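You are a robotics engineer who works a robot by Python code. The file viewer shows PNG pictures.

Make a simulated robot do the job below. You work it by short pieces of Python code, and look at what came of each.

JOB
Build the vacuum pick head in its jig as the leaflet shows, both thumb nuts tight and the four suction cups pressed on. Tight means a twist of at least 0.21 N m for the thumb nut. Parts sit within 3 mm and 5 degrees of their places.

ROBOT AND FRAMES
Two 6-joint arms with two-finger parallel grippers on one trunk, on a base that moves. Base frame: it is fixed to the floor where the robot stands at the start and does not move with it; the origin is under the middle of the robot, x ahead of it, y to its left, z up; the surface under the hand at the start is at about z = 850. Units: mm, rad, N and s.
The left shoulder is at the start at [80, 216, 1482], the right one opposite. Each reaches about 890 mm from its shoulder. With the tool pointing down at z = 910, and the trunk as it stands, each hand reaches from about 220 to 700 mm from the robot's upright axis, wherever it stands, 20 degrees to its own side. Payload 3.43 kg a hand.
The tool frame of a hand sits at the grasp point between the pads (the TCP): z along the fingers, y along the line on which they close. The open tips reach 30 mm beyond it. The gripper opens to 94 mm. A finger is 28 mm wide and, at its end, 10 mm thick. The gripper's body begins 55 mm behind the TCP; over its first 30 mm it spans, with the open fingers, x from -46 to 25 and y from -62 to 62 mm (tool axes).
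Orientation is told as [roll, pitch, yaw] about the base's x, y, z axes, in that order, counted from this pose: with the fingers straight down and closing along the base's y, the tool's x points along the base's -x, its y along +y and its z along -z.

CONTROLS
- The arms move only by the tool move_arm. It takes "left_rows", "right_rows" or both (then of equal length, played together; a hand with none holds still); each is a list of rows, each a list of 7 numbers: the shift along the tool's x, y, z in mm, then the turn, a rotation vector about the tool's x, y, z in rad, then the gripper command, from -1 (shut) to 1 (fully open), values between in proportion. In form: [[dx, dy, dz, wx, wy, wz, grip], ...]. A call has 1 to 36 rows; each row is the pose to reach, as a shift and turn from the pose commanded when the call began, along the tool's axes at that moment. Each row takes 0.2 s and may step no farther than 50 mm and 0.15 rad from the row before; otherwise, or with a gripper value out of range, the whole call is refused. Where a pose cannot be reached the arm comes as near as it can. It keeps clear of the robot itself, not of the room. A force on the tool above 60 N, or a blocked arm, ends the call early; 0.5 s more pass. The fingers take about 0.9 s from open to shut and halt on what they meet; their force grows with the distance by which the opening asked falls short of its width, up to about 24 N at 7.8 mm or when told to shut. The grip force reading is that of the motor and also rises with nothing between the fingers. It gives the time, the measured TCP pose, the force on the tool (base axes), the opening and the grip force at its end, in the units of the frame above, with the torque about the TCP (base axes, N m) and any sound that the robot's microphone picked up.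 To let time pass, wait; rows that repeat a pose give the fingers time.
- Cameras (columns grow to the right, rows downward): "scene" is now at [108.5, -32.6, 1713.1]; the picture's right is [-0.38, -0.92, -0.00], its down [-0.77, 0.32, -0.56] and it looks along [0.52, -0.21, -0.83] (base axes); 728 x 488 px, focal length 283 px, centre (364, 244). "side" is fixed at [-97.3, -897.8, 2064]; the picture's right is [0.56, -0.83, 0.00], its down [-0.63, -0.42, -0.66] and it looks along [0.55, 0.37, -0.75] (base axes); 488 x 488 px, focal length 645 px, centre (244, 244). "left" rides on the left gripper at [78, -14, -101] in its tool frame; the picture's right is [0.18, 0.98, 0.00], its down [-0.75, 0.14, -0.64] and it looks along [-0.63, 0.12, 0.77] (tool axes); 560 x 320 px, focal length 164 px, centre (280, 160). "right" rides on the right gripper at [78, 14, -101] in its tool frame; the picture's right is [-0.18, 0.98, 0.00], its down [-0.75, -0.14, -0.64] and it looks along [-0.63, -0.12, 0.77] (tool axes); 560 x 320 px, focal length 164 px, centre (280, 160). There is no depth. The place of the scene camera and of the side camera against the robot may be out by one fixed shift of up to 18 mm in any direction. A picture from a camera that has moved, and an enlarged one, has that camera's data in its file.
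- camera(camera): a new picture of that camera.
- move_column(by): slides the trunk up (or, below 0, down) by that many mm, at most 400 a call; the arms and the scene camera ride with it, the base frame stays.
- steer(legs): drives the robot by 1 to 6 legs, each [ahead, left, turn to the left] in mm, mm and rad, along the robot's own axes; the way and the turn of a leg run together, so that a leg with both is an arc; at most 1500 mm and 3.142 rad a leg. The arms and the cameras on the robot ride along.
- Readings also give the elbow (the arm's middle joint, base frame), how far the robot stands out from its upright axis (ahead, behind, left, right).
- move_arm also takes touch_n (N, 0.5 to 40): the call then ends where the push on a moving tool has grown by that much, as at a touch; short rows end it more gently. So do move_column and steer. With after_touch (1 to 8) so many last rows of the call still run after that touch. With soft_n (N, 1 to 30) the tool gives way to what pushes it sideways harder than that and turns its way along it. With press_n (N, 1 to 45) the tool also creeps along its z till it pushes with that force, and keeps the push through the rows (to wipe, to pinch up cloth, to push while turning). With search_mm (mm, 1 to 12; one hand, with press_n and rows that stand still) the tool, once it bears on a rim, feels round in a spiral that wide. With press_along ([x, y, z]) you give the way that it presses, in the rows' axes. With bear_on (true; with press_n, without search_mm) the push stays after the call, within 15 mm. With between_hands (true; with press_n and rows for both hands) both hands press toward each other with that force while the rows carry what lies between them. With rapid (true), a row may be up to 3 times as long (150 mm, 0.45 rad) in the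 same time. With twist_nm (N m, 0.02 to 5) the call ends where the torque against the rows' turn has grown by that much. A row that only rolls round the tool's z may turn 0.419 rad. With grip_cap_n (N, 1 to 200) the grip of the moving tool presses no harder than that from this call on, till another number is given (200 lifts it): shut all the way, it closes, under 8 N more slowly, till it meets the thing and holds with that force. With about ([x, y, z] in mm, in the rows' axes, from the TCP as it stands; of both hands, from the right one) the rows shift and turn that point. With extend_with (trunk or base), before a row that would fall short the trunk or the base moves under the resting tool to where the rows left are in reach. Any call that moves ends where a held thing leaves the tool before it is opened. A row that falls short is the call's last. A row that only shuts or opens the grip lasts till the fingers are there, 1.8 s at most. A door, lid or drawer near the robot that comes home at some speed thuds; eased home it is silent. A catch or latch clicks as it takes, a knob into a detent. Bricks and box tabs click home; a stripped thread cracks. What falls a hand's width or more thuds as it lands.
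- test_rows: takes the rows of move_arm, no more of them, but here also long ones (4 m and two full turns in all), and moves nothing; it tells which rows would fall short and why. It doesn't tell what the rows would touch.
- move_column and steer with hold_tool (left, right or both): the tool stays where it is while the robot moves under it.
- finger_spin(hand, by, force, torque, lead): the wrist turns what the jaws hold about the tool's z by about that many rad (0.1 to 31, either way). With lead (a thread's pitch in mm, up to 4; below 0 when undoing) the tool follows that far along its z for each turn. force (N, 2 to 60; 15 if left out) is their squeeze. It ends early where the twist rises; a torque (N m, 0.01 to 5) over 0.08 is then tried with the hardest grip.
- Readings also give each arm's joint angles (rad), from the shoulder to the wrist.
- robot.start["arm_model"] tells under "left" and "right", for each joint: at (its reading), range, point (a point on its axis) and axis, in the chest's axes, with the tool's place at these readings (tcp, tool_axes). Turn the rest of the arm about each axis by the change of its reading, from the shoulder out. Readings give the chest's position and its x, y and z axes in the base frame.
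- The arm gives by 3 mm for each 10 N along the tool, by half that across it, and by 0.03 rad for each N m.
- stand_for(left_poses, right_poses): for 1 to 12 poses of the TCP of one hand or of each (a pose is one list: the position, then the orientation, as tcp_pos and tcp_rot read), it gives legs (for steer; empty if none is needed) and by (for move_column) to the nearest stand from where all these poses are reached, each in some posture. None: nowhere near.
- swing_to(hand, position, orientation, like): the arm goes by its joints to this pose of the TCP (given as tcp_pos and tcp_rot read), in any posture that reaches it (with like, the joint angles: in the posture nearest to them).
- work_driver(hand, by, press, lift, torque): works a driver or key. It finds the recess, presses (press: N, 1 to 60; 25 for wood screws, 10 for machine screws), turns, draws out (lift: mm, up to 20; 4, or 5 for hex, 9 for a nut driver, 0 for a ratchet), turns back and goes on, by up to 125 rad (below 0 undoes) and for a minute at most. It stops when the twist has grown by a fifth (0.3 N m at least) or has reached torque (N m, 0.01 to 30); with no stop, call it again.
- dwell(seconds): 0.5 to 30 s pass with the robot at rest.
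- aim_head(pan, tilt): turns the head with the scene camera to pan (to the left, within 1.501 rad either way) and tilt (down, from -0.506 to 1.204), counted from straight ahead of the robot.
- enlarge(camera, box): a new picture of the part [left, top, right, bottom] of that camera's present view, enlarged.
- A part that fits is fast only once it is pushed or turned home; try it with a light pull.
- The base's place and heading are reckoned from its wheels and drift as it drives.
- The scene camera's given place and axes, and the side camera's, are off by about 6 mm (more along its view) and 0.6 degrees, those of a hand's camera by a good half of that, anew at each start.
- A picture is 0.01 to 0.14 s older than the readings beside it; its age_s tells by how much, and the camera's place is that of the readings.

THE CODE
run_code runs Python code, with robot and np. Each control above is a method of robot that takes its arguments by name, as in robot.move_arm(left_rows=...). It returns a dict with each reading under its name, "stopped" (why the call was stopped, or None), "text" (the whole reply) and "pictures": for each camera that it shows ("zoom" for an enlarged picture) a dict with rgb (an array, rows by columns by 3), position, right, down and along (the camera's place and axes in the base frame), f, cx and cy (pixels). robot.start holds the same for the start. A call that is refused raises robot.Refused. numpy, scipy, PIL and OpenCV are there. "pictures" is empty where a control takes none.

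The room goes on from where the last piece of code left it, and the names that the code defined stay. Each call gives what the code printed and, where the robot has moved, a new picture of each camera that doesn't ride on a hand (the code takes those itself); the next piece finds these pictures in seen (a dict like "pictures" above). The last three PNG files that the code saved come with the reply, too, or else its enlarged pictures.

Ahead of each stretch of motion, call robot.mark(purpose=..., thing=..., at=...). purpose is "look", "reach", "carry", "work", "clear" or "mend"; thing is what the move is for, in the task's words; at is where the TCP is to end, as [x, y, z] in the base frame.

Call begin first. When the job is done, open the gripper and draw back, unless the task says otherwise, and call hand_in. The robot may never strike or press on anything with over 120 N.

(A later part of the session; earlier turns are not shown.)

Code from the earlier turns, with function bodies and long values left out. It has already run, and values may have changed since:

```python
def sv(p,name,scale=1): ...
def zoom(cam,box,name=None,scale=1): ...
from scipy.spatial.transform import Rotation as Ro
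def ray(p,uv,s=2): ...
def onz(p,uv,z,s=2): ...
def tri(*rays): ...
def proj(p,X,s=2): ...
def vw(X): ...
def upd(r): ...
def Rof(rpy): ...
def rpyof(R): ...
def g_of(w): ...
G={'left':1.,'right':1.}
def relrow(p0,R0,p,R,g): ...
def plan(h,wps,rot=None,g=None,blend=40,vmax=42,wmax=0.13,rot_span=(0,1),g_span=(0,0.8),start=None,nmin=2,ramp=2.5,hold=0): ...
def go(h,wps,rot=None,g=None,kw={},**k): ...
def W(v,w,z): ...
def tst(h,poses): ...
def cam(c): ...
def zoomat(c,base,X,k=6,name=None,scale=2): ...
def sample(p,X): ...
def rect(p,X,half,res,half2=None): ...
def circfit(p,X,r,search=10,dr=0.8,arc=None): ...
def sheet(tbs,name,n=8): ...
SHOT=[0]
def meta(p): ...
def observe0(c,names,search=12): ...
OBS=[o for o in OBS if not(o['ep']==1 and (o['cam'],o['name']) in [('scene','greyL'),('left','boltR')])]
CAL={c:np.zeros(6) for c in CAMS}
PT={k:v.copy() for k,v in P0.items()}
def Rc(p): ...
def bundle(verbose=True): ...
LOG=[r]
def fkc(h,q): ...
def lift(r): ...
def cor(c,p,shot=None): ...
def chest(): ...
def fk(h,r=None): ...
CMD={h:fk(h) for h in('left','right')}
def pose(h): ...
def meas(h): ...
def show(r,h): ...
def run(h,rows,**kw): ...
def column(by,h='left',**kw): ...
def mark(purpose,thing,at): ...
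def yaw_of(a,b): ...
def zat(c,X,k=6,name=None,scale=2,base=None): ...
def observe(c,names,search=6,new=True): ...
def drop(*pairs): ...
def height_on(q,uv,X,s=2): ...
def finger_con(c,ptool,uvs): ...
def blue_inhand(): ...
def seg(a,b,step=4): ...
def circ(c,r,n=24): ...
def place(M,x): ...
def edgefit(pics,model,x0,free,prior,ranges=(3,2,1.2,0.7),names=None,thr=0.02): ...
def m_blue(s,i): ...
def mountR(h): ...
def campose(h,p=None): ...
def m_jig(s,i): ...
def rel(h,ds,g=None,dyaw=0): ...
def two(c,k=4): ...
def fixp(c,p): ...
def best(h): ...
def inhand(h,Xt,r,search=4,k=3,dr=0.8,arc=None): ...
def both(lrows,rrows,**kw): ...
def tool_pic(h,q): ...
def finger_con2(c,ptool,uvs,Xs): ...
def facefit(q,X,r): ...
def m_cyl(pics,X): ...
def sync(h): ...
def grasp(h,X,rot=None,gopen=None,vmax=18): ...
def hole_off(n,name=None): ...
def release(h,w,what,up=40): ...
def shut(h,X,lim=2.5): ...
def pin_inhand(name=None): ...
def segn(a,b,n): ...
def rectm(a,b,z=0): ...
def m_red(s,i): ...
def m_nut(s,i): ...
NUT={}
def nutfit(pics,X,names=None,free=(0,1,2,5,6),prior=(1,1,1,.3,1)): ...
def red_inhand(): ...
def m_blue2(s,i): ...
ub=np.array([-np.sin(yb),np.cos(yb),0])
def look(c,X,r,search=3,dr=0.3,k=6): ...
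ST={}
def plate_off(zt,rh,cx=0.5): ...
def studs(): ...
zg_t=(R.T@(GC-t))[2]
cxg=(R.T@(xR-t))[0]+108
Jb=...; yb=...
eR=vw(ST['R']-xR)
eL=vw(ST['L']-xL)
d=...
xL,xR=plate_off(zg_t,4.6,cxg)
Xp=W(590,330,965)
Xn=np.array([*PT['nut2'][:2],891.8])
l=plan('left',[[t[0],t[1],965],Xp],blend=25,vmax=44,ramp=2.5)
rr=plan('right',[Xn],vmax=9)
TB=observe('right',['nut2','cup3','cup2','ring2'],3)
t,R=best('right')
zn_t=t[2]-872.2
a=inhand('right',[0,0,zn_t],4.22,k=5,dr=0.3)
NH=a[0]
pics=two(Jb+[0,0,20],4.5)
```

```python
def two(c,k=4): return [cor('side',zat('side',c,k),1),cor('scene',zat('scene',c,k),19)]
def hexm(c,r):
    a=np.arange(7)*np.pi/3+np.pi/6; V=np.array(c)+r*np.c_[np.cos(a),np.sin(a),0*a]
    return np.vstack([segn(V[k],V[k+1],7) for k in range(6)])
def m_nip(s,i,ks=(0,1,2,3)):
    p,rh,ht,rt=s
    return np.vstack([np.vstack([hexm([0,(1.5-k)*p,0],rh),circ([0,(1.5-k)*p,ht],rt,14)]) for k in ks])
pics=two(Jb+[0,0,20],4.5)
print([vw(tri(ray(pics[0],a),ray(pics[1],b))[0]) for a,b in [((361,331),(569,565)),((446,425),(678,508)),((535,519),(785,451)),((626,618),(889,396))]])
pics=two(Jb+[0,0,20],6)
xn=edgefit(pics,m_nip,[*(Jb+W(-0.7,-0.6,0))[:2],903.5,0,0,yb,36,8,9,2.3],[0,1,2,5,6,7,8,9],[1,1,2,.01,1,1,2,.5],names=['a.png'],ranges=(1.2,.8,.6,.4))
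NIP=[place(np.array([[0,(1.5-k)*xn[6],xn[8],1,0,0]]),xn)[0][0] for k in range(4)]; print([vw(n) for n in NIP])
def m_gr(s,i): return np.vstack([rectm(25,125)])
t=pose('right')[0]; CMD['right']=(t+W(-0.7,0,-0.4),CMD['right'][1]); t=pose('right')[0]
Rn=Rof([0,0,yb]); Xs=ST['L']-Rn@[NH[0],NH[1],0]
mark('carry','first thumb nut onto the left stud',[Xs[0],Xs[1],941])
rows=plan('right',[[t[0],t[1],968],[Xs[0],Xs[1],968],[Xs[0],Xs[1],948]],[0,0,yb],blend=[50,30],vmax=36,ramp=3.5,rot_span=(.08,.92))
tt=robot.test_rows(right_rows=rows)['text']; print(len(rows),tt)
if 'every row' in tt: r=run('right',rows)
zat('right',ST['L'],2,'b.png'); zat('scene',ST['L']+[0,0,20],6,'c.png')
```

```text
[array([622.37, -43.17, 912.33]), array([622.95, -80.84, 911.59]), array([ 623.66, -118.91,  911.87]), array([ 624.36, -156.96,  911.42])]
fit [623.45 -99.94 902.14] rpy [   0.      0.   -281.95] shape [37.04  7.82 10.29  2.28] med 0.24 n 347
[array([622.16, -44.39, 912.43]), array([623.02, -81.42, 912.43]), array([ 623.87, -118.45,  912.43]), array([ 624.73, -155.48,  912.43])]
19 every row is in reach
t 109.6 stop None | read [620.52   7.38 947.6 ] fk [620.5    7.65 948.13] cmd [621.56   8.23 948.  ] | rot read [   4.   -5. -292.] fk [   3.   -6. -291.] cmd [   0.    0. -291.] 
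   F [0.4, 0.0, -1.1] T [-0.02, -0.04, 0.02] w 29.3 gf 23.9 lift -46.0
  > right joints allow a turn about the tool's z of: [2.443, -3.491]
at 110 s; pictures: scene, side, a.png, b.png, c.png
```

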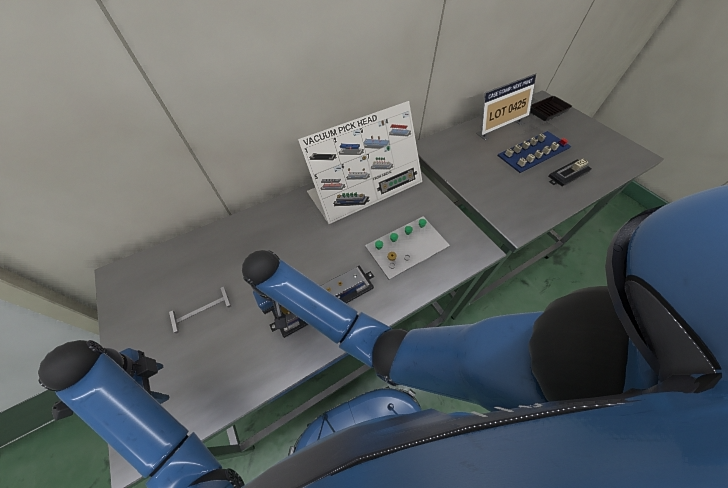

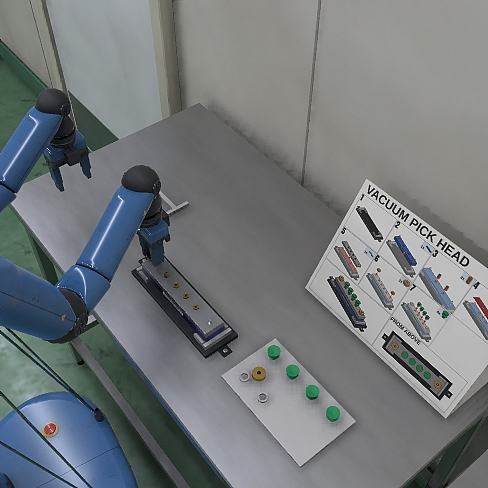

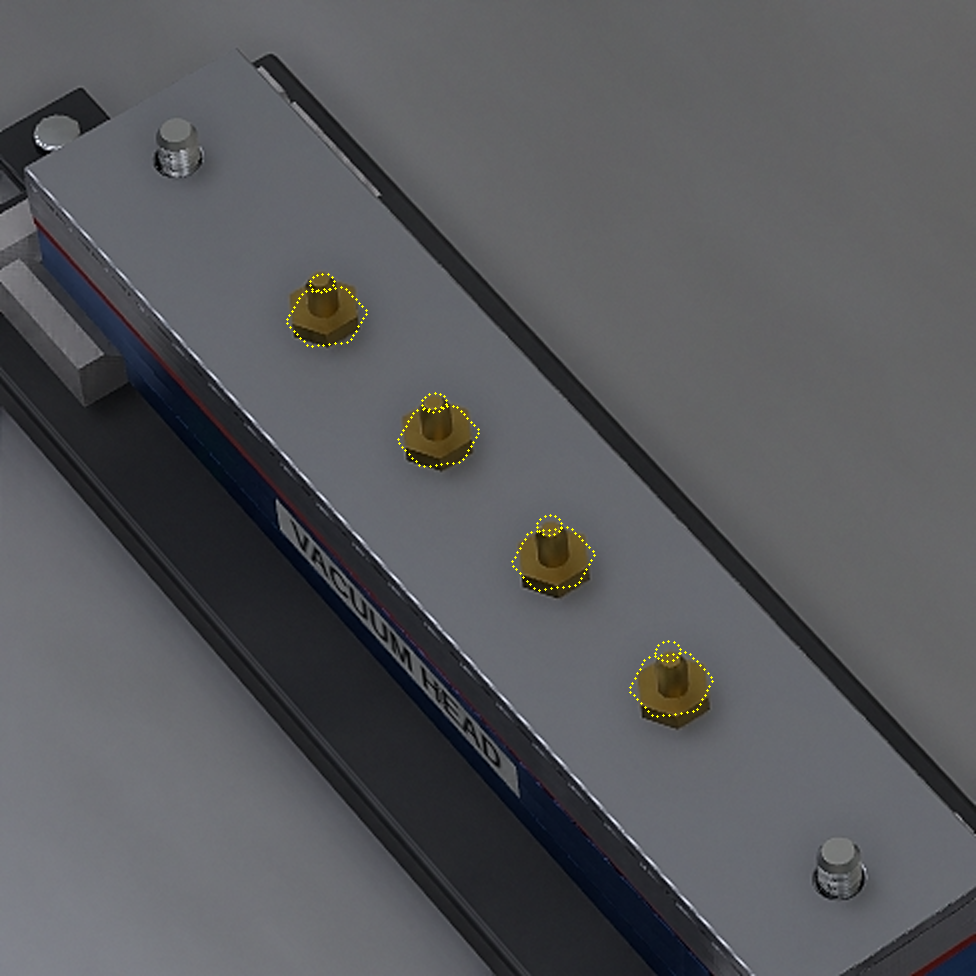

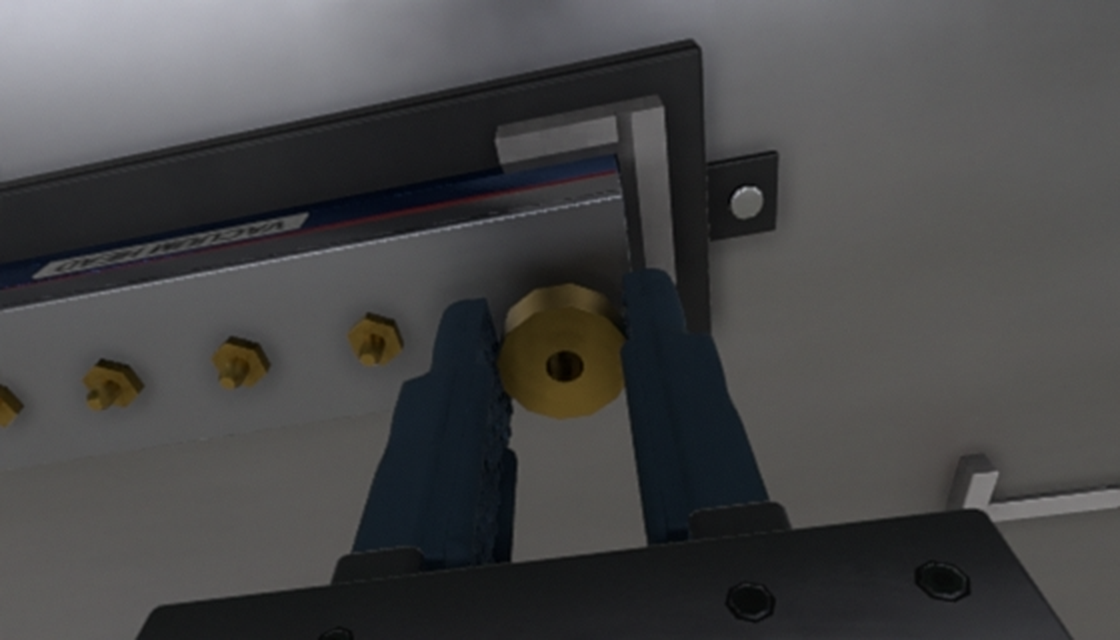

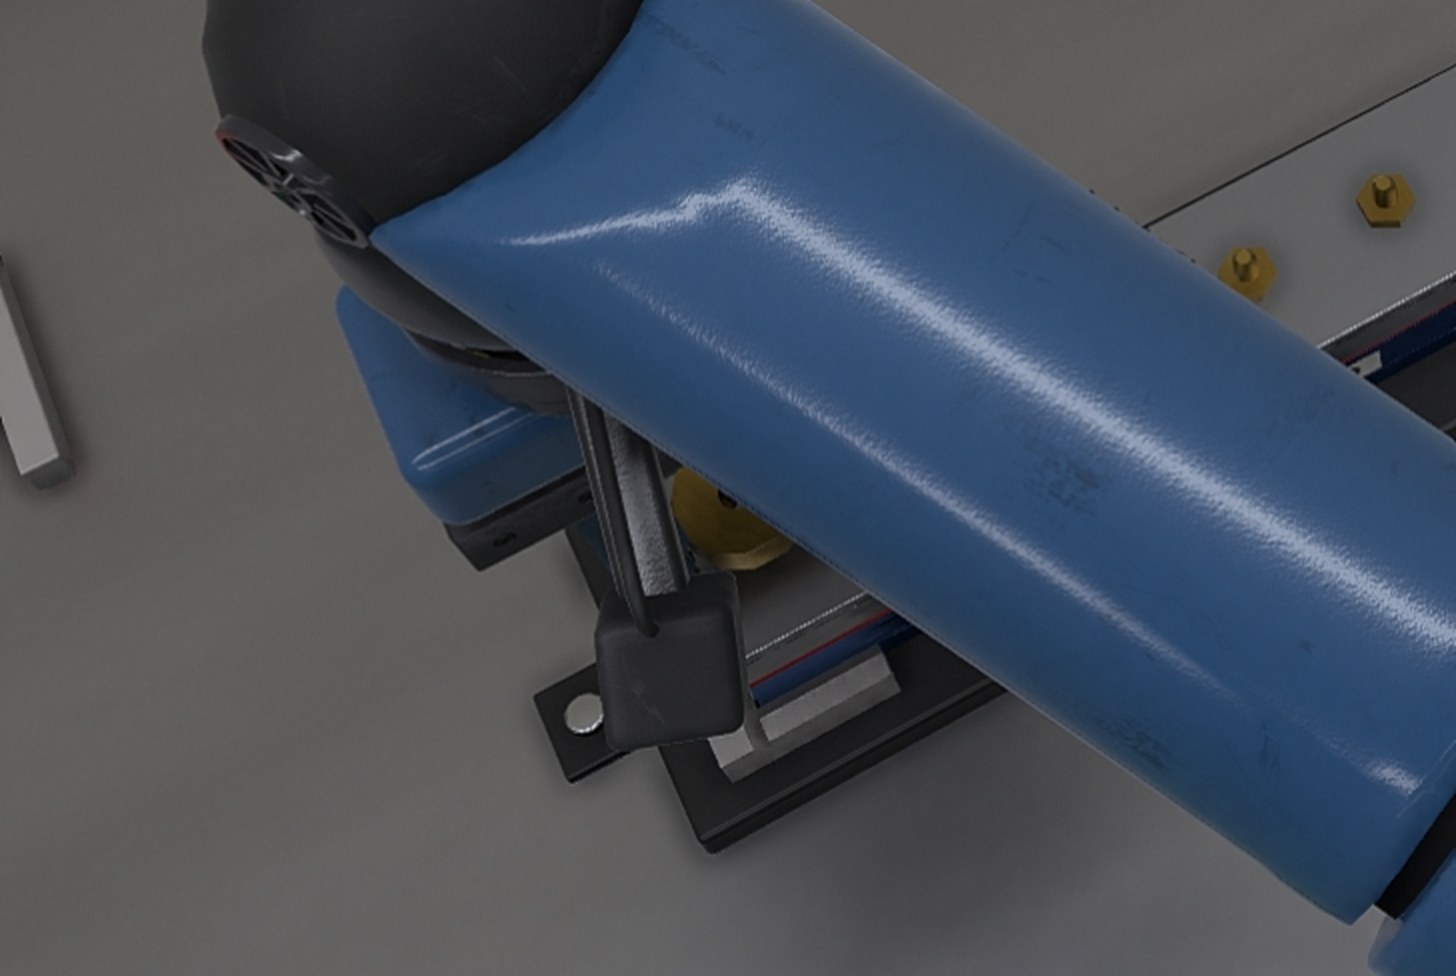

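```python
def hexm(c,r):
    a=np.arange(7)*np.pi/3; V=np.array(c)+r*np.c_[np.cos(a),np.sin(a),0*a]
    return np.vstack([segn(V[k],V[k+1],7) for k in range(6)])
picsN=pics
xn=edgefit(picsN,m_nip,[*W(623.35,-100,903.7),0,0,yb+0.003,38,8,8,2.2],[0,1,2,5,6,7,8,9],[1,1,2,.01,1,1,2,.5],names=['a.png'],ranges=(0.9,.7,.5,.4))
NIP=[place(np.array([[0,(1.5-k)*xn[6],xn[8],1,0,0]]),xn)[0][0] for k in range(4)]; print([vw(n) for n in NIP])
def nip_in(q,k,name=None):
    c=NIP[k]-[0,0,xn[8]]
    return edgefit([q],lambda s,i:np.vstack([hexm([0,0,0],xn[7]),circ([0,0,xn[8]],xn[9],14)]),[*c,0,0,xn[5]],[0,1],[2,2],ranges=(1.6,1,.6,.4),names=[name])[:3]
SHOT[0]+=1; shotR=SHOT[0]
for k in range(4):
    n=f'nip{k}'; PT[n]=NIP[k]-[0,0,xn[8]]
    for c,s in(('side',1),('scene',19)):
        p=meta(cam(c)); OBS.append(dict(cam=c,name=n,p=p,uv=proj(cor(c,p,s),PT[n],1),ep=0 if c=='side' else 2,shot=s))
    if k<3:
        p=zat('right',PT[n],5); q=cor('right',p); C=nip_in(q,k,'b.png' if k==0 else None); print('  off',vw(C-PT[n]))
        OBS.append(dict(cam='right',name=n,p=meta(p),uv=proj(q,C,1),ep=2,shot=shotR))
TB=observe('right',['boltL'],4,new=False)
old={k:PT[k].copy() for k in PT}; CALold={k:v.copy() for k,v in CAL.items()}
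bundle(('nip','cup','nut'))
a=inhand('right',NH,4.22,k=5,dr=0.3); print('nut in hand',a[:2])
```

```text
fit [623.39 -99.84 903.8 ] rpy [   0.      0.   -290.39] shape [37.99  7.18  8.04  1.65] med 0.04 n 443
[array([622.56, -42.87, 911.84]), array([623.12, -80.85, 911.84]), array([ 623.67, -118.83,  911.84]), array([ 624.23, -156.81,  911.84])]
fit [622.37 -41.97 903.8 ] rpy [   0.      0.   -290.39] shape [] med 0.04 n 53
  off [-0.19  0.9   0.  ]
fit [622.74 -80.04 903.8 ] rpy [   0.      0.   -290.39] shape [] med 0.04 n 53
  off [-0.37  0.81  0.  ]
fit [ 623.16 -118.08  903.8 ] rpy [   0.      0.   -290.39] shape [] med 0.04 n 54
  off [-0.51  0.75  0.  ]
cost 50.7 rms 0.04 worst [('side', 'tipB', 1, 0.32), ('side', 'tipA', 1, 0.26), ('left', 'boltR', 3, 0.2), ('left', 'boltR', 8, 0.18)]
scene [-10.04   0.74   5.03  -9.71   1.5    1.71] +- [0.77 0.93 0.84 0.98 0.79 0.7 ]
side [-2.34 -5.69 16.45  1.85 -0.09 -3.21] +- [1.75 1.38 1.48 0.82 1.07 0.9 ]
left [ 2.43  4.   -4.63 -4.32  1.23 -1.7 ] +- [0.28 0.29 0.56 0.92 0.71 0.76]
right [-1.14  0.02 -2.07  2.76 -6.33 -2.11] +- [0.47 0.46 0.55 2.72 2.64 1.69]
ep {0: array([-0.11, -4.09, 12.1 ]), 1: array([-0.43, -1.59,  4.31])}
cup1 [ 696.18 -338.2   882.91] +- [0.3  0.34 0.52]
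cup2 [ 696.81 -398.25  882.91] +- [0.32 0.38 0.52]
cup3 [ 697.48 -458.25  882.9 ] +- [0.35 0.42 0.52]
cup4 [ 698.04 -518.18  882.91] +- [0.39 0.46 0.52]
nip0 [622.38 -42.61 903.76] +- [0.3  0.3  0.56]
nip1 [622.83 -80.68 903.87] +- [0.29 0.31 0.55]
nip2 [ 623.29 -118.72  903.99] +- [0.29 0.31 0.56]
nip3 [ 623.91 -156.67  903.86] +- [0.31 0.31 0.58]
nut1 [ 642.08 -355.18  872.09] +- [0.31 0.35 0.52]
nut2 [ 639.09 -459.05  872.08] +- [0.36 0.41 0.52]
nut in hand (array([-0.8 , -0.03, 19.18]), np.float64(4.260421757993734))
at 110 s; pictures: a.png, b.png
```

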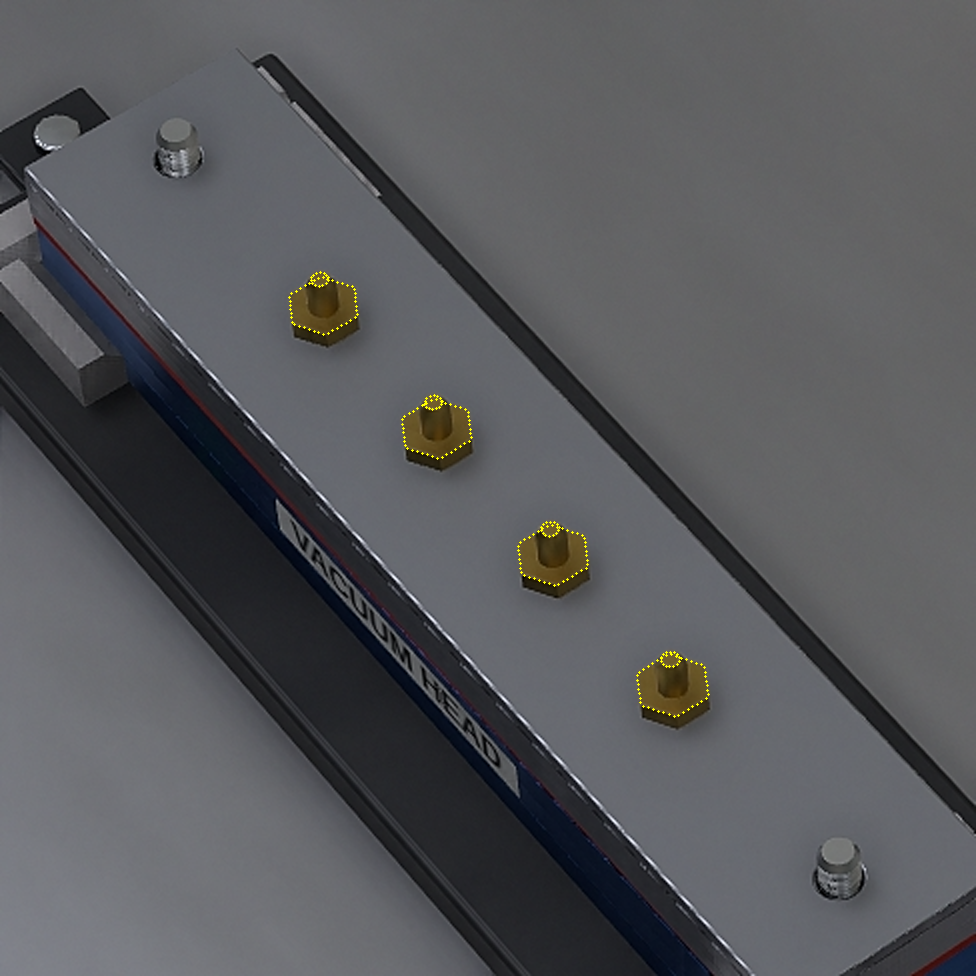

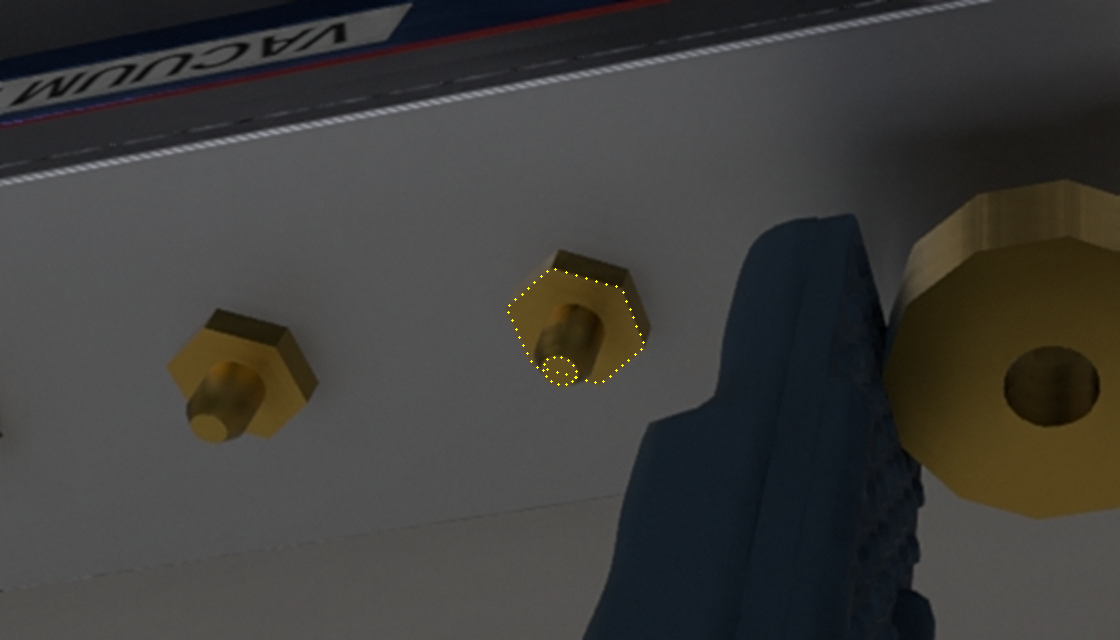

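```python
STREL={'L':ST['L']-old['nip0'],'R':ST['R']-old['nip3']}
def stud_off(side):
    k=0 if side=='L' else 3; q=cor('right',zat('right',PT[f'nip{k}'],5)); C=nip_in(q,k)+STREL[side]
    t,R=best('right'); d=C-(t+R@[NH[0],NH[1],NH[2]+15.5]); print('stud - nut bottom',vw(d),'stud',vw(C)); return d,C
NH=a[0]; d,Cs=stud_off('L')
p0,R0=pose('right'); t,R=best('right'); dR=Rof([0,0,yb])@R.T; rv=R0.T@Ro.from_matrix(dR).as_rotvec(); rv[2]=0; print(rv*1e3)
dd=d-np.cross(R0@rv,R@[0,0,35]); dd[2]=0
rows=[[float(x) for x in (*(R0.T@(dd*0.85+[0,0,-z])),*rv,-1)] for z in (1.5,3)]
r=run('right',rows); d,Cs=stud_off('L')
if np.linalg.norm(d[:2])<1.3:
    dd=d*0.6; dd[2]=0
    r=run('right',rel('right',[dd+[0,0,-z] for z in np.arange(1,9.1,0.8)]),touch_n=3)
    d,Cs=stud_off('L')
a=inhand('right',NH,4.22,k=5,dr=0.3); print('nut in hand',a[:2]); zat('right',ST['L'],3,'a.png'); zat('side',ST['L'],6,'b.png')
```

```text
fit [622.37 -42.11 903.8 ] rpy [   0.      0.   -290.39] shape [] med 0.04 n 53
stud - nut bottom [ 0.51  1.1  -5.47] stud [622.15   8.99 907.89]
[3.26 7.37 0.  ]
t 110.3 stop None | read [620.66   8.26 944.8 ] fk [621.19   8.71 945.68] cmd [622.21   9.26 945.  ] | rot read [   0.    7. -293.] fk [   0.    6. -293.] cmd [  -3.    7. -291.] 
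   F [-0.2, -0.2, -0.1] T [0.01, 0.01, 0.02] w 29.3 gf 24.0 lift -46.0
  > right joints allow a turn about the tool's z of: [2.443, -3.491]
fit [622.45 -42.57 903.8 ] rpy [   0.      0.   -290.39] shape [] med 0.04 n 53
stud - nut bottom [ 0.74 -0.35 -2.85] stud [622.23   8.53 907.89]
t 112.6 stop stopped in row 9 (right hand): the force on the tool changed by as much as was asked; the commanded pose now lies on the row's line, as far along as the tool got | read [621.06   9.02 938.  ] fk [621.71   8.77 939.03] cmd [621.71   8.77 939.03] | rot read [  -2.    7. -293.] fk [  -2.    7. -291.] cmd [  -2.    7. -291.] 
   F [-0.9, -0.4, -0.4] T [-0.06, 0.02, 0.02] w 29.3 gf 23.9 lift -46.0
  > right joints allow a turn about the tool's z of: [2.443, -3.491]
  > stopped in row 9 (right hand): the force on the tool changed by as much as was asked; the commanded pose now lies on the row's line, as far along as the tool got
fit [622.28 -42.21 903.8 ] rpy [   0.      0.   -290.39] shape [] med 0.04 n 53
stud - nut bottom [-0.22 -0.05  3.94] stud [622.06   8.89 907.89]
nut in hand (array([-0.76, -0.02, 19.18]), np.float64(4.177123299617288))
at 113 s; pictures: scene, side, a.png, b.png
```

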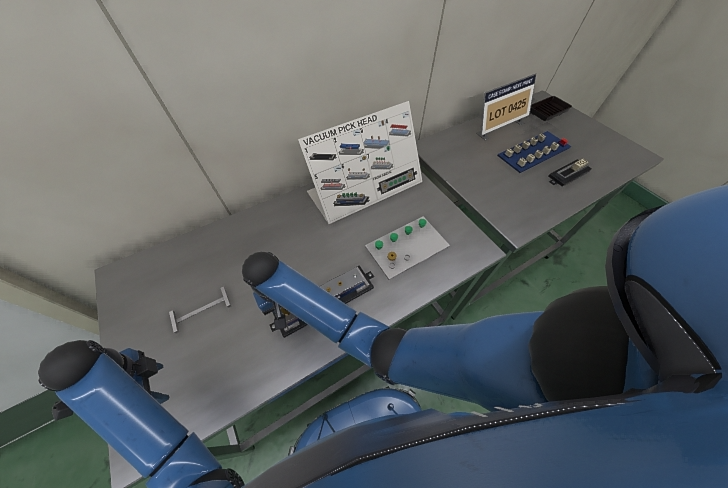

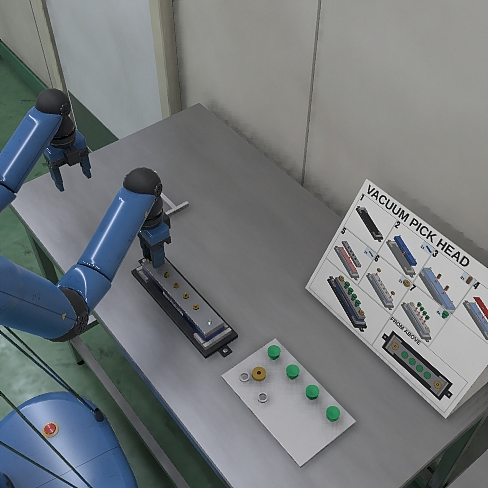

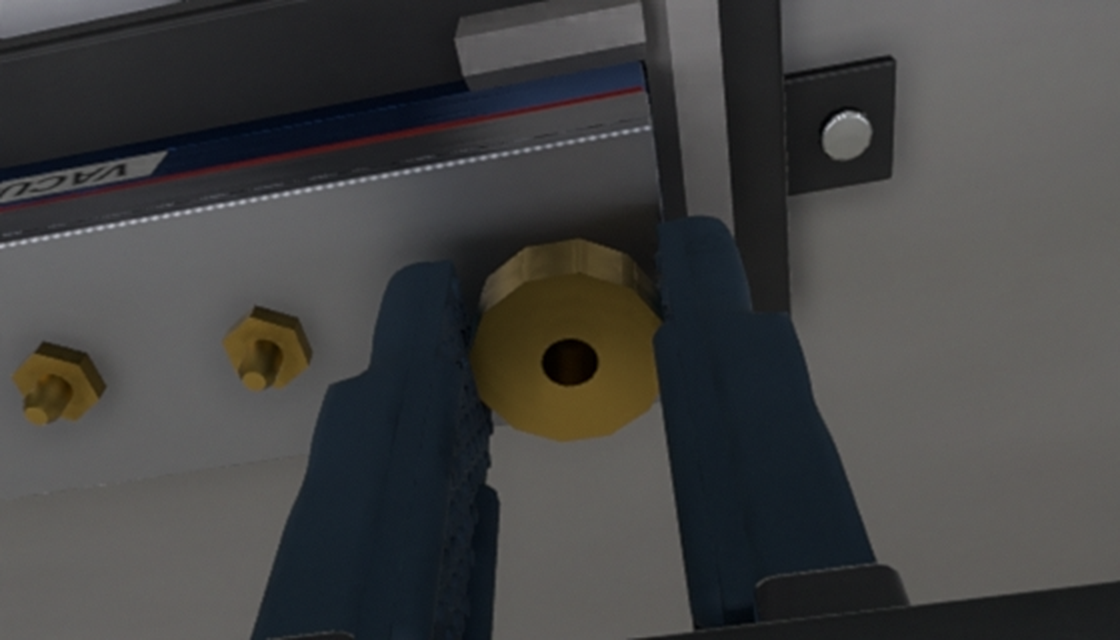

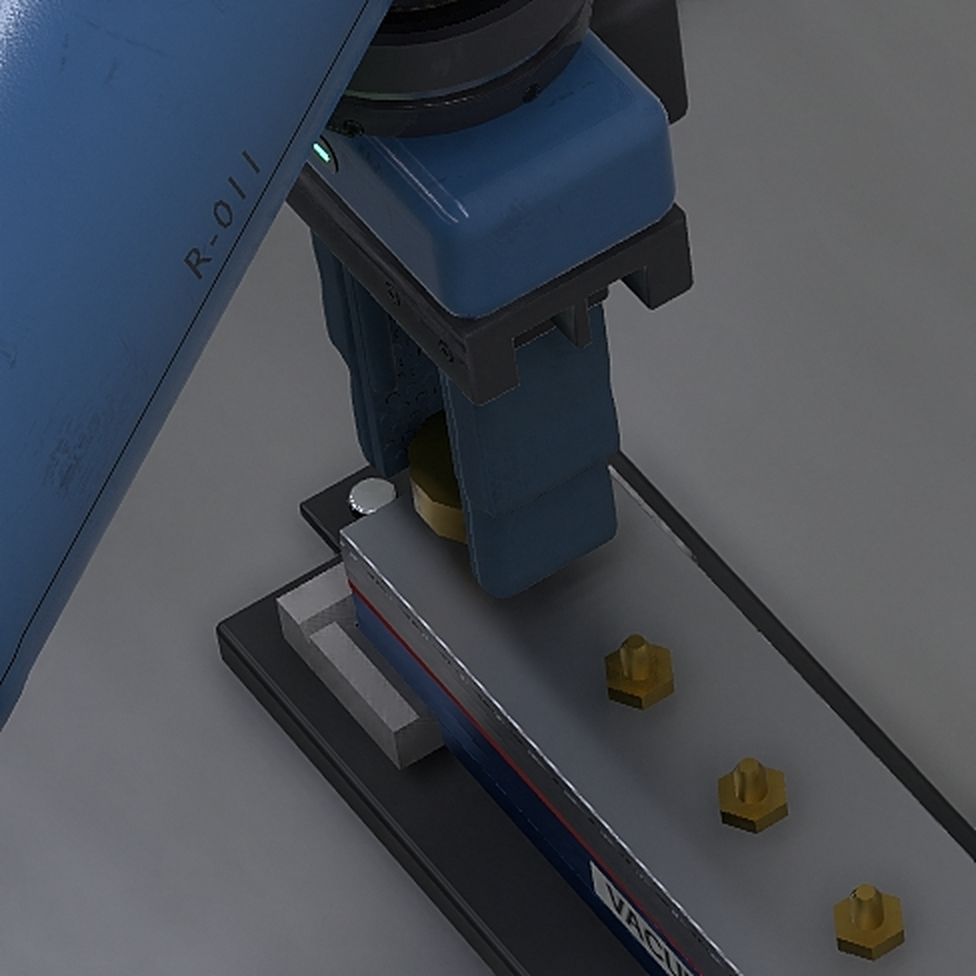

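```python
mark('work','first thumb nut: screw it down',pose('right')[0]-[0,0,4.5])
an=np.array([.1,.3,.55,.85,1.15,1.45,1.75,2.0,2.2,2.3])
rows=[[0,0,0,0,0,float(a),-1] for a in an]
try: r=run('right',rows,press_n=4,twist_nm=0.2,about=[float(NH[0]),0,0])
except robot.Refused as e: print('refused',e)
a=inhand('right',NH,4.22,k=5,dr=0.3); print('nut in hand',a[:2]); zat('right',ST['L'],3,'a.png')
```

```text
t 115.0 stop None | read [622.72   8.39 938.6 ] fk [622.95   9.04 938.25] cmd [622.95   9.04 938.25] | rot read [   -7.    -4. -2595.] fk [   -6.    -4. -2596.] cmd [   -6.    -4. -2596.] 
   F [-0.9, -1.2, 3.3] T [-0.02, 0.03, 0.01] w 29.3 gf 23.9 lift -46.0
  > right joints allow a turn about the tool's z of: [0.175, -5.76]
nut in hand (array([-0.87, -0.07, 19.18]), np.float64(4.210618585650303))
at 115 s; pictures: scene, side, a.png
```

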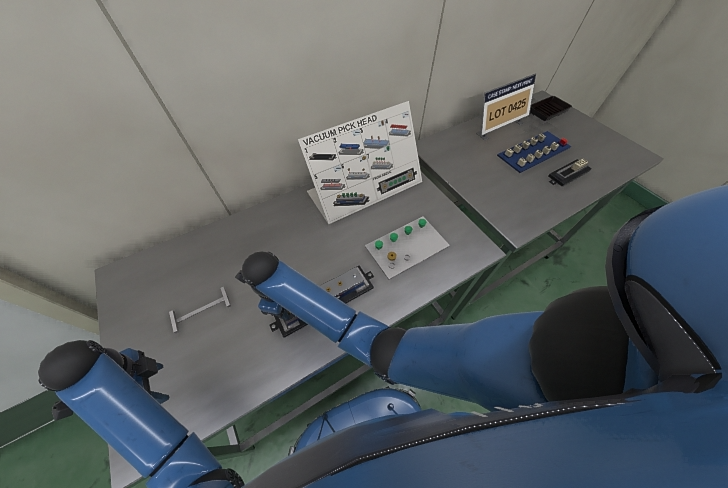

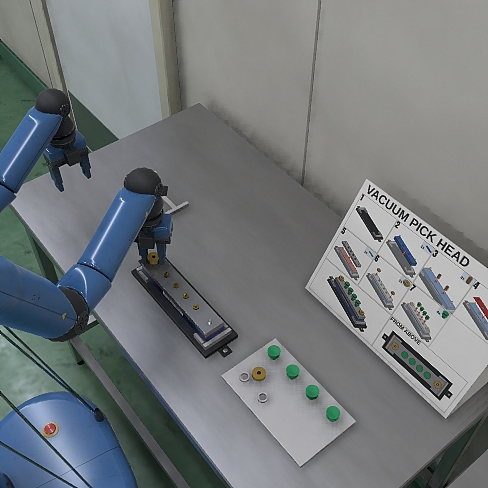

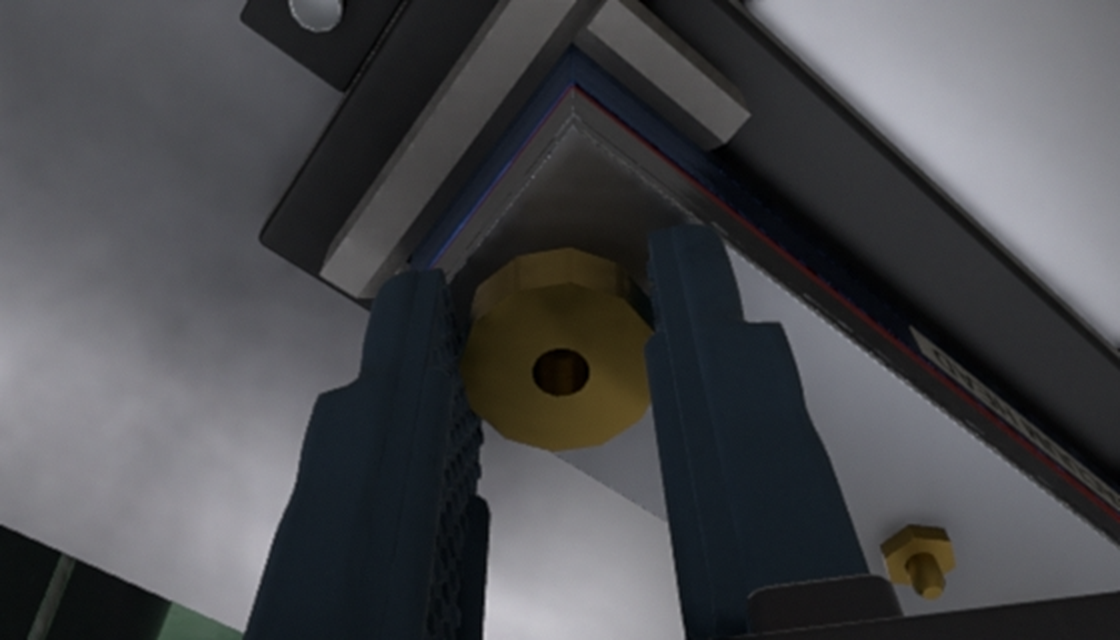

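```python
def level_rows(h,d,g,n=2,gain=0.7):
    p0,R0=pose(h); t,R=best(h); ax=np.cross(R[:,2],[0,0,-1.])*gain; rv=R0.T@ax; rv[2]=0
    return [[float(x) for x in (*(R0.T@d),*rv,g)]]*n
def roll(h,a,step=0.36):
    n=int(np.ceil(abs(a)/step))+2; k=np.arange(n)+.5; v=np.minimum(1,np.minimum(k/2,(n-k)/2)); f=np.cumsum(v)/v.sum()
    return [[0,0,0,0,0,float(a*x),G[h]] for x in f]
t,R=best('right'); d=R@[-0.85,-0.05,19]; d[2]=0.5
r=run('right',[[0,0,0,0,0,0,g_of(38)]]+level_rows('right',d,g_of(38),1))
r=run('right',roll('right',-np.pi))
t,R=best('right'); a=inhand('right',[0,0,t[2]-919.1],4.22,k=5,dr=0.3); print('nut in hand',a[:2]); zat('right',ST['L'],3,'a.png'); zat('side',ST['L'],6,'b.png')
```

```text
t 116.9 stop None | read [622.5    8.11 937.3 ] fk [622.59   8.33 937.79] cmd [622.23   8.48 938.75] | rot read [    1.    -3. -2590.] fk [    2.    -2. -2589.] cmd [   -2.    -2. -2596.] 
   F [0.0, -0.6, -0.2] T [0.0, 0.0, -0.02] w 38.3 gf 0.0 lift -46.0
  > right joints allow a turn about the tool's z of: [0.175, -5.76]
t 119.5 stop None | read [620.98   7.94 937.6 ] fk [621.11   8.73 936.23] cmd [622.23   8.48 938.75] | rot read [ -3.   0. 555.] fk [ -2.   2. 555.] cmd [  2.   2. 545.] 
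   F [0.2, 0.3, 0.5] T [-0.02, -0.02, -0.01] w 38.3 gf 0.0 lift -46.0
  > right joints allow a turn about the tool's z of: [3.316, -2.618]
nut in hand (array([-0.64, -0.25, 17.42]), np.float64(4.210143893786507))
at 119 s; pictures: scene, side, a.png, b.png
```

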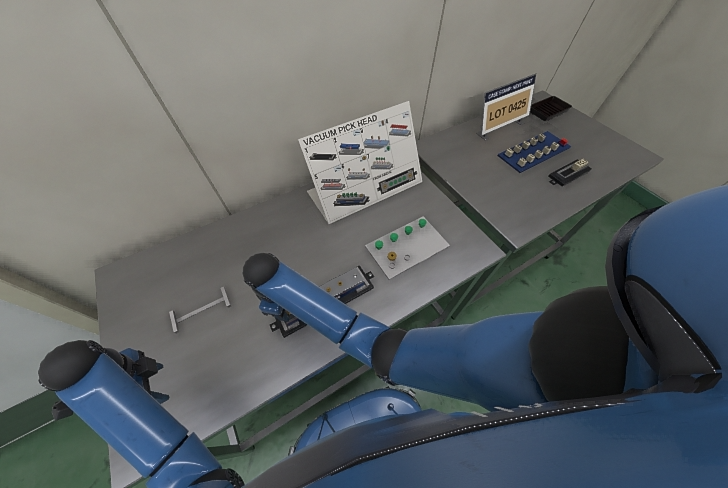

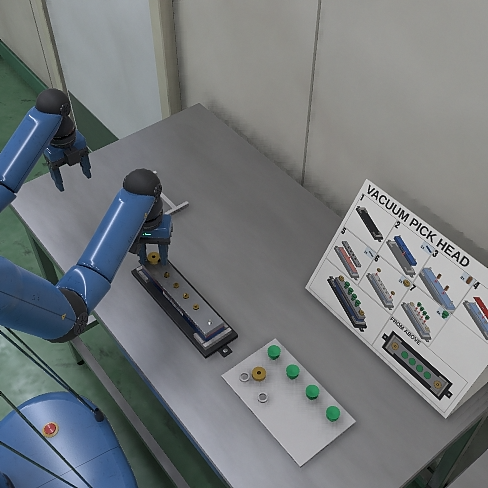

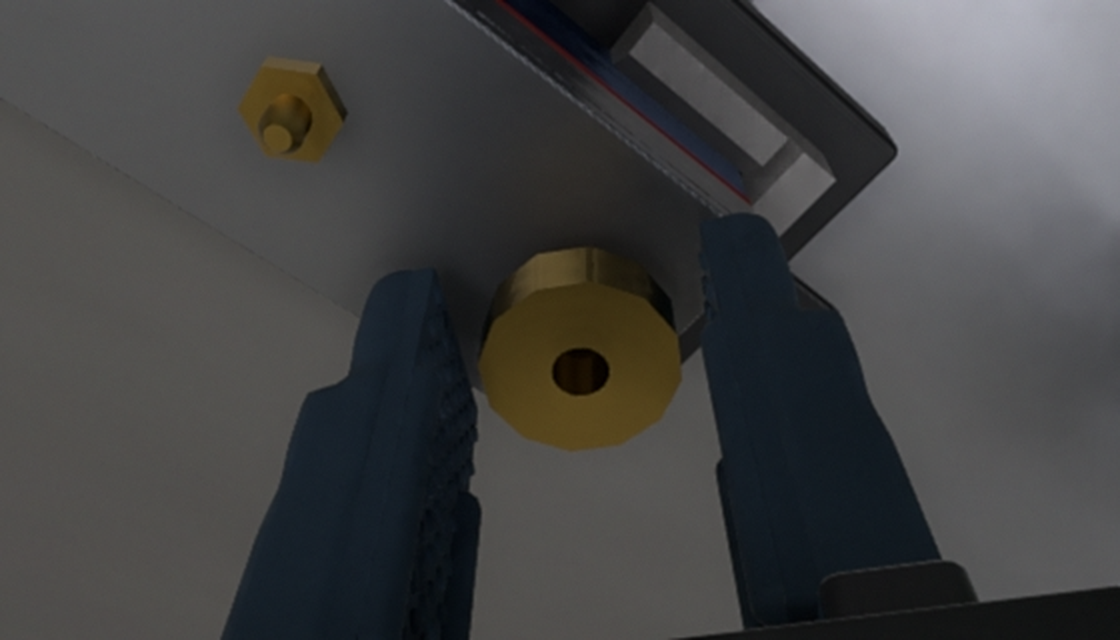

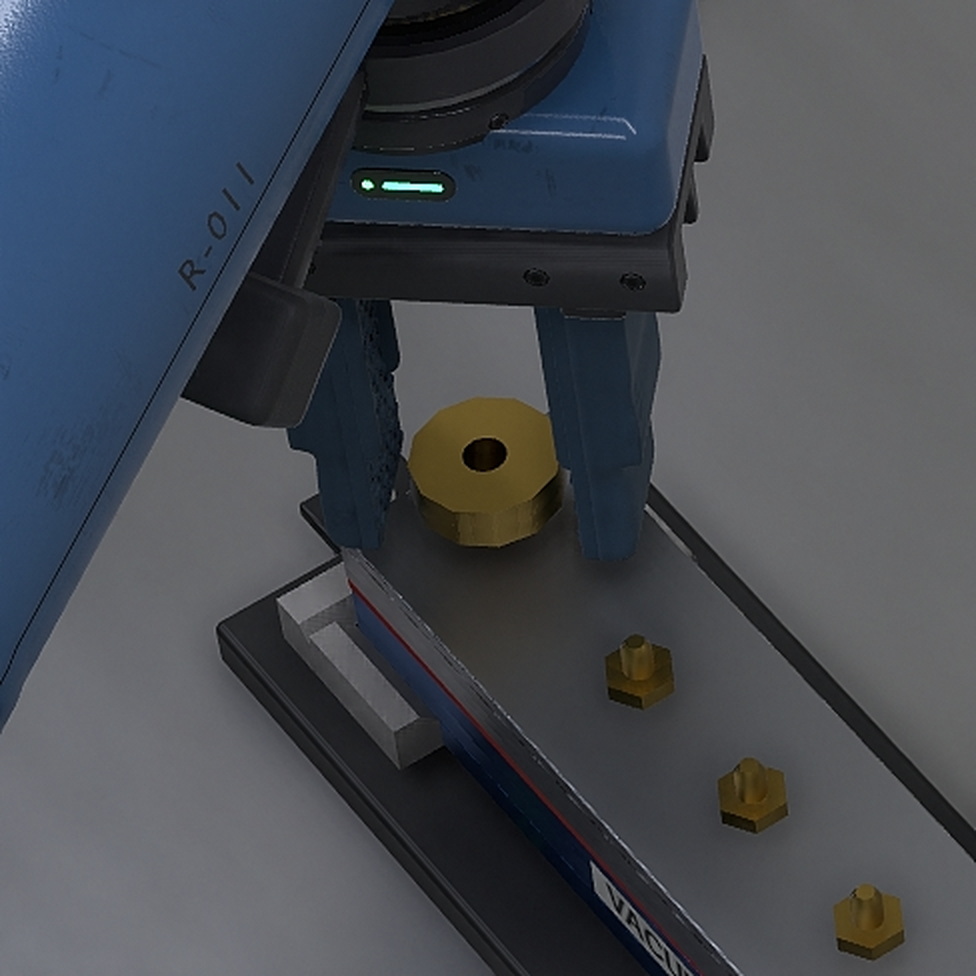

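```python
def nut_height(side,z0):
    X=np.array([*ST[side][:2],z0]); a=look('side',X,4.22,4); t,R=best('right')
    q=cor('right',zat('right',X,5)); C,rr,s,tb=circfit(q,X,4.22,4,0.3); TB.append(('hand',tb))
    x,e=tri(a[1],(q['position'],(C-q['position'])/np.linalg.norm(C-q['position']))); print('nut top',vw(x),e,'in tool',R.T@(x-t)); return x
TB=[]; x0=nut_height('L',919)
def spin(**kw):
    r=upd(robot.finger_spin(hand='right',**kw)); LOG.append(r); CMD['right']=best('right'); G['right']=g_of(r['right_grip_width']); show(r,'right'); return r
r=spin(by=28,force=15,torque=0.3,lead=1.25)
x1=nut_height('L',916); sheet(TB,'c.png')
zat('right',ST['L'],3,'a.png'); zat('side',ST['L'],6,'b.png')
```

```text
nut top [622.9   10.3  917.25] [0.1, 0.1] in tool [-1.97 -0.49 19.27]
t 178.9 stop the twist at the wrist rose to the torque asked for | read [623.73   8.18 931.7 ] fk [623.33   8.86 931.09] cmd [623.4    9.08 931.5 ] | rot read [   1.    0. -229.] fk [  -2.    0. -231.] cmd [  -2.    0. -230.] 
   F [-0.7, -0.1, 0.3] T [-0.02, 0.01, 0.0] w 45.0 gf 0.0 lift -46.0
  > left_mean force: [-0.15, 0.14, 0.11]
  > right_mean force: [-0.39, 0.13, 0.61]
  > fingers rolled: 23.021
  > strokes: 10
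nut top [623.13   8.76 915.2 ] [0.5, 0.5] in tool [ 0.29 -0.26 16.3 ]
at 179 s; pictures: scene, side, c.png, a.png, b.png
```

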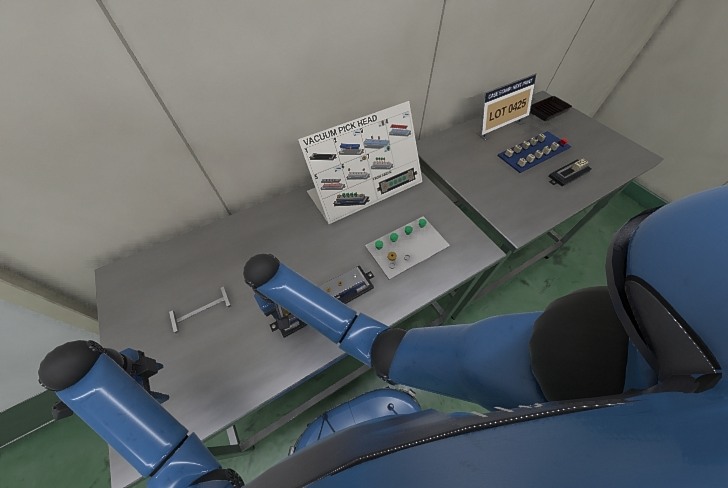

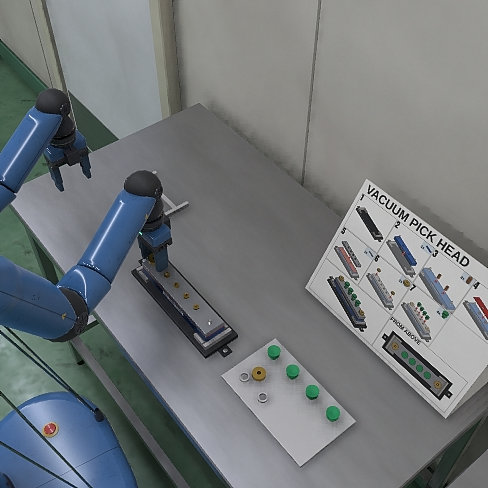

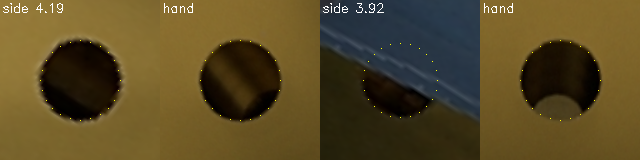

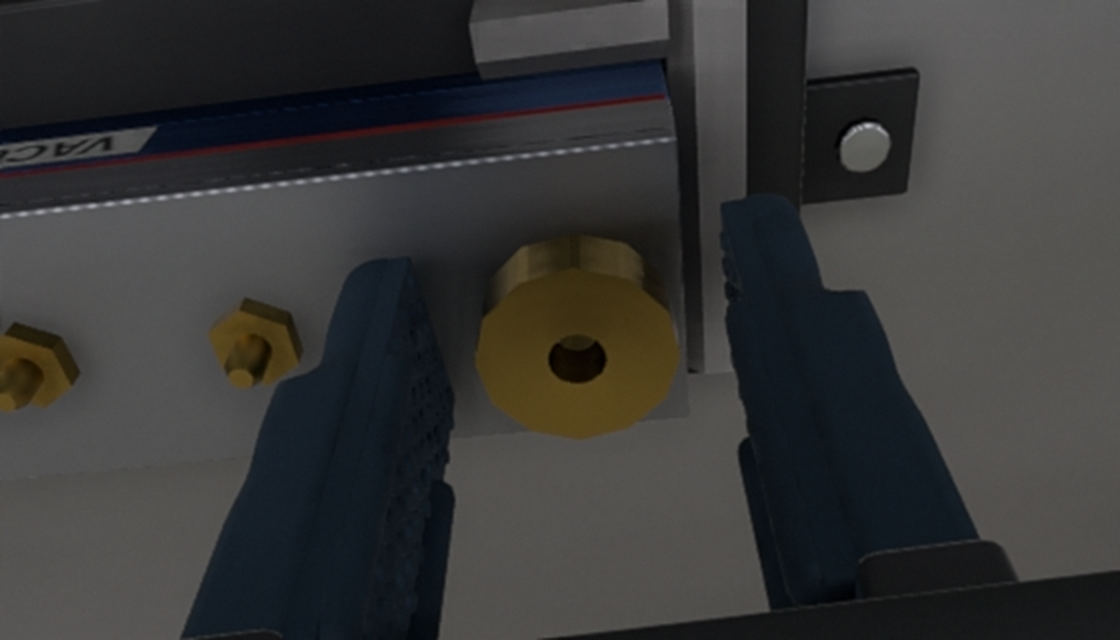

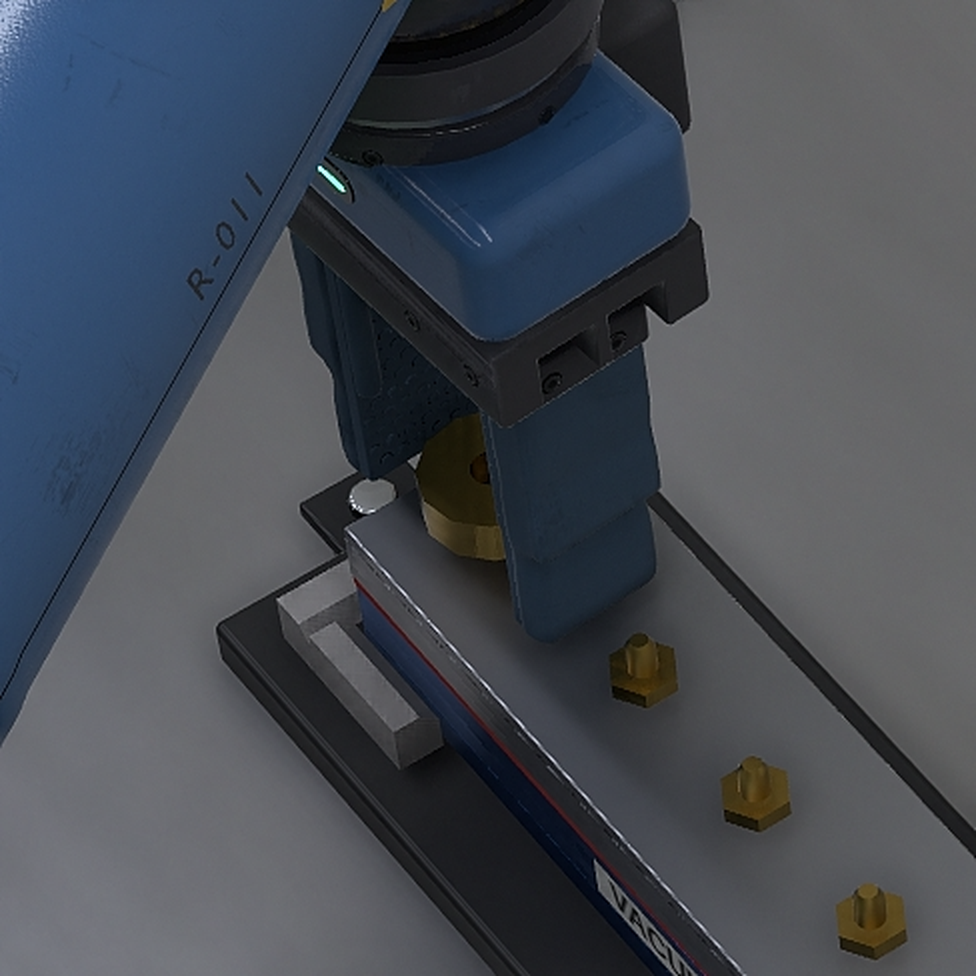

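```python
t=pose('right')[0]; Xn=np.array([*PT['nut1'][:2],892.3]); yn=NUT['nut1'][5]-np.pi/6
mark('reach','second thumb nut',Xn)
rows=plan('right',[[t[0],t[1],968],[Xn[0],Xn[1],962],Xn+[0,0,4]],[0,0,yn],g_of(42),blend=[22,45],vmax=40,ramp=3.5,rot_span=(.15,.8),g_span=(.15,.3))
r=run('right',rows)
t,R=best('right'); a=inhand('right',R.T@(PT['nut1']-t),4.22,k=5,dr=0.3); print('nut in tool',a[:2]); sv(cam('right'),'a.png',2)
d=R@a[0]; d[2]=Xn[2]-t[2]; print(vw(d))
if np.linalg.norm(d[:2])<4:
    d=d*[.8,.8,.9]
    r=run('right',rel('right',[d*.6,d,d],[G['right'],G['right'],-1]))
    t,R=best('right'); a=inhand('right',[0,0,t[2]-872.2],4.22,k=5,dr=0.3); print('nut in hand',a[:2]); NH=a[0]
TB=[]
pics=two(Jb+[0,0,20],6)
xn=edgefit(pics,m_nip,xn,[0,1,2,5],[1,1,1,.01],names=['b.png'],ranges=(1.6,1,.7,.5,.4))
NIP=[place(np.array([[0,(1.5-k)*xn[6],xn[8],1,0,0]]),xn)[0][0] for k in range(4)]; print([vw(n) for n in NIP])
X0=np.array([*ST['L'][:2],914.5]); print('left nut top',vw(tri(look('side',X0,4.22)[1],look('scene',X0,4.22)[1])[0]))
print('stud R',vw(look('scene',ST['R'],3,2,.15)[0]),'was',vw(ST['R']))
sheet(TB,'c.png')
```

```text
t 182.4 stop None | read [ 642.65 -355.63  893.  ] fk [ 641.07 -355.17  893.35] cmd [ 642.08 -355.18  896.3 ] | rot read [  -1.    4. -587.] fk [  -0.    6. -585.] cmd [   0.    0. -586.] 
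   F [0.7, 0.1, 0.1] T [-0.02, 0.01, -0.03] w 41.8 gf 0.1 lift -46.0
  > right joints allow a turn about the tool's z of: [2.967, -2.967]
nut in tool (array([-0.18,  0.97, 21.23]), np.float64(4.236095377641367))
[ 0.32  0.9  -1.02]
t 183.7 stop None | read [ 642.86 -354.62  893.6 ] fk [ 643.1  -355.28  894.17] cmd [ 642.33 -354.46  895.39] | rot read [  -2.    4. -587.] fk [  -2.    3. -587.] cmd [   0.    0. -586.] 
   F [0.2, 0.7, -0.6] T [0.02, 0.06, 0.02] w 29.2 gf 24.1 lift -46.0
  > right joints allow a turn about the tool's z of: [2.967, -2.967]
nut in hand (array([-0.37, -0.08, 21.8 ]), np.float64(4.278443060178855))
fit [623.72 -99.63 903.77] rpy [   0.      0.   -295.79] shape [37.99  7.18  8.04  1.65] med 0.05 n 443
[array([623.19, -42.65, 911.81]), array([623.54, -80.64, 911.81]), array([ 623.89, -118.62,  911.81]), array([ 624.24, -156.61,  911.81])]
left nut top [623.24   8.52 914.94]
stud R [ 624.93 -207.48  908.  ] was [ 625.22 -207.66  908.  ]
at 184 s; pictures: scene, side, a.png, b.png, c.png
```

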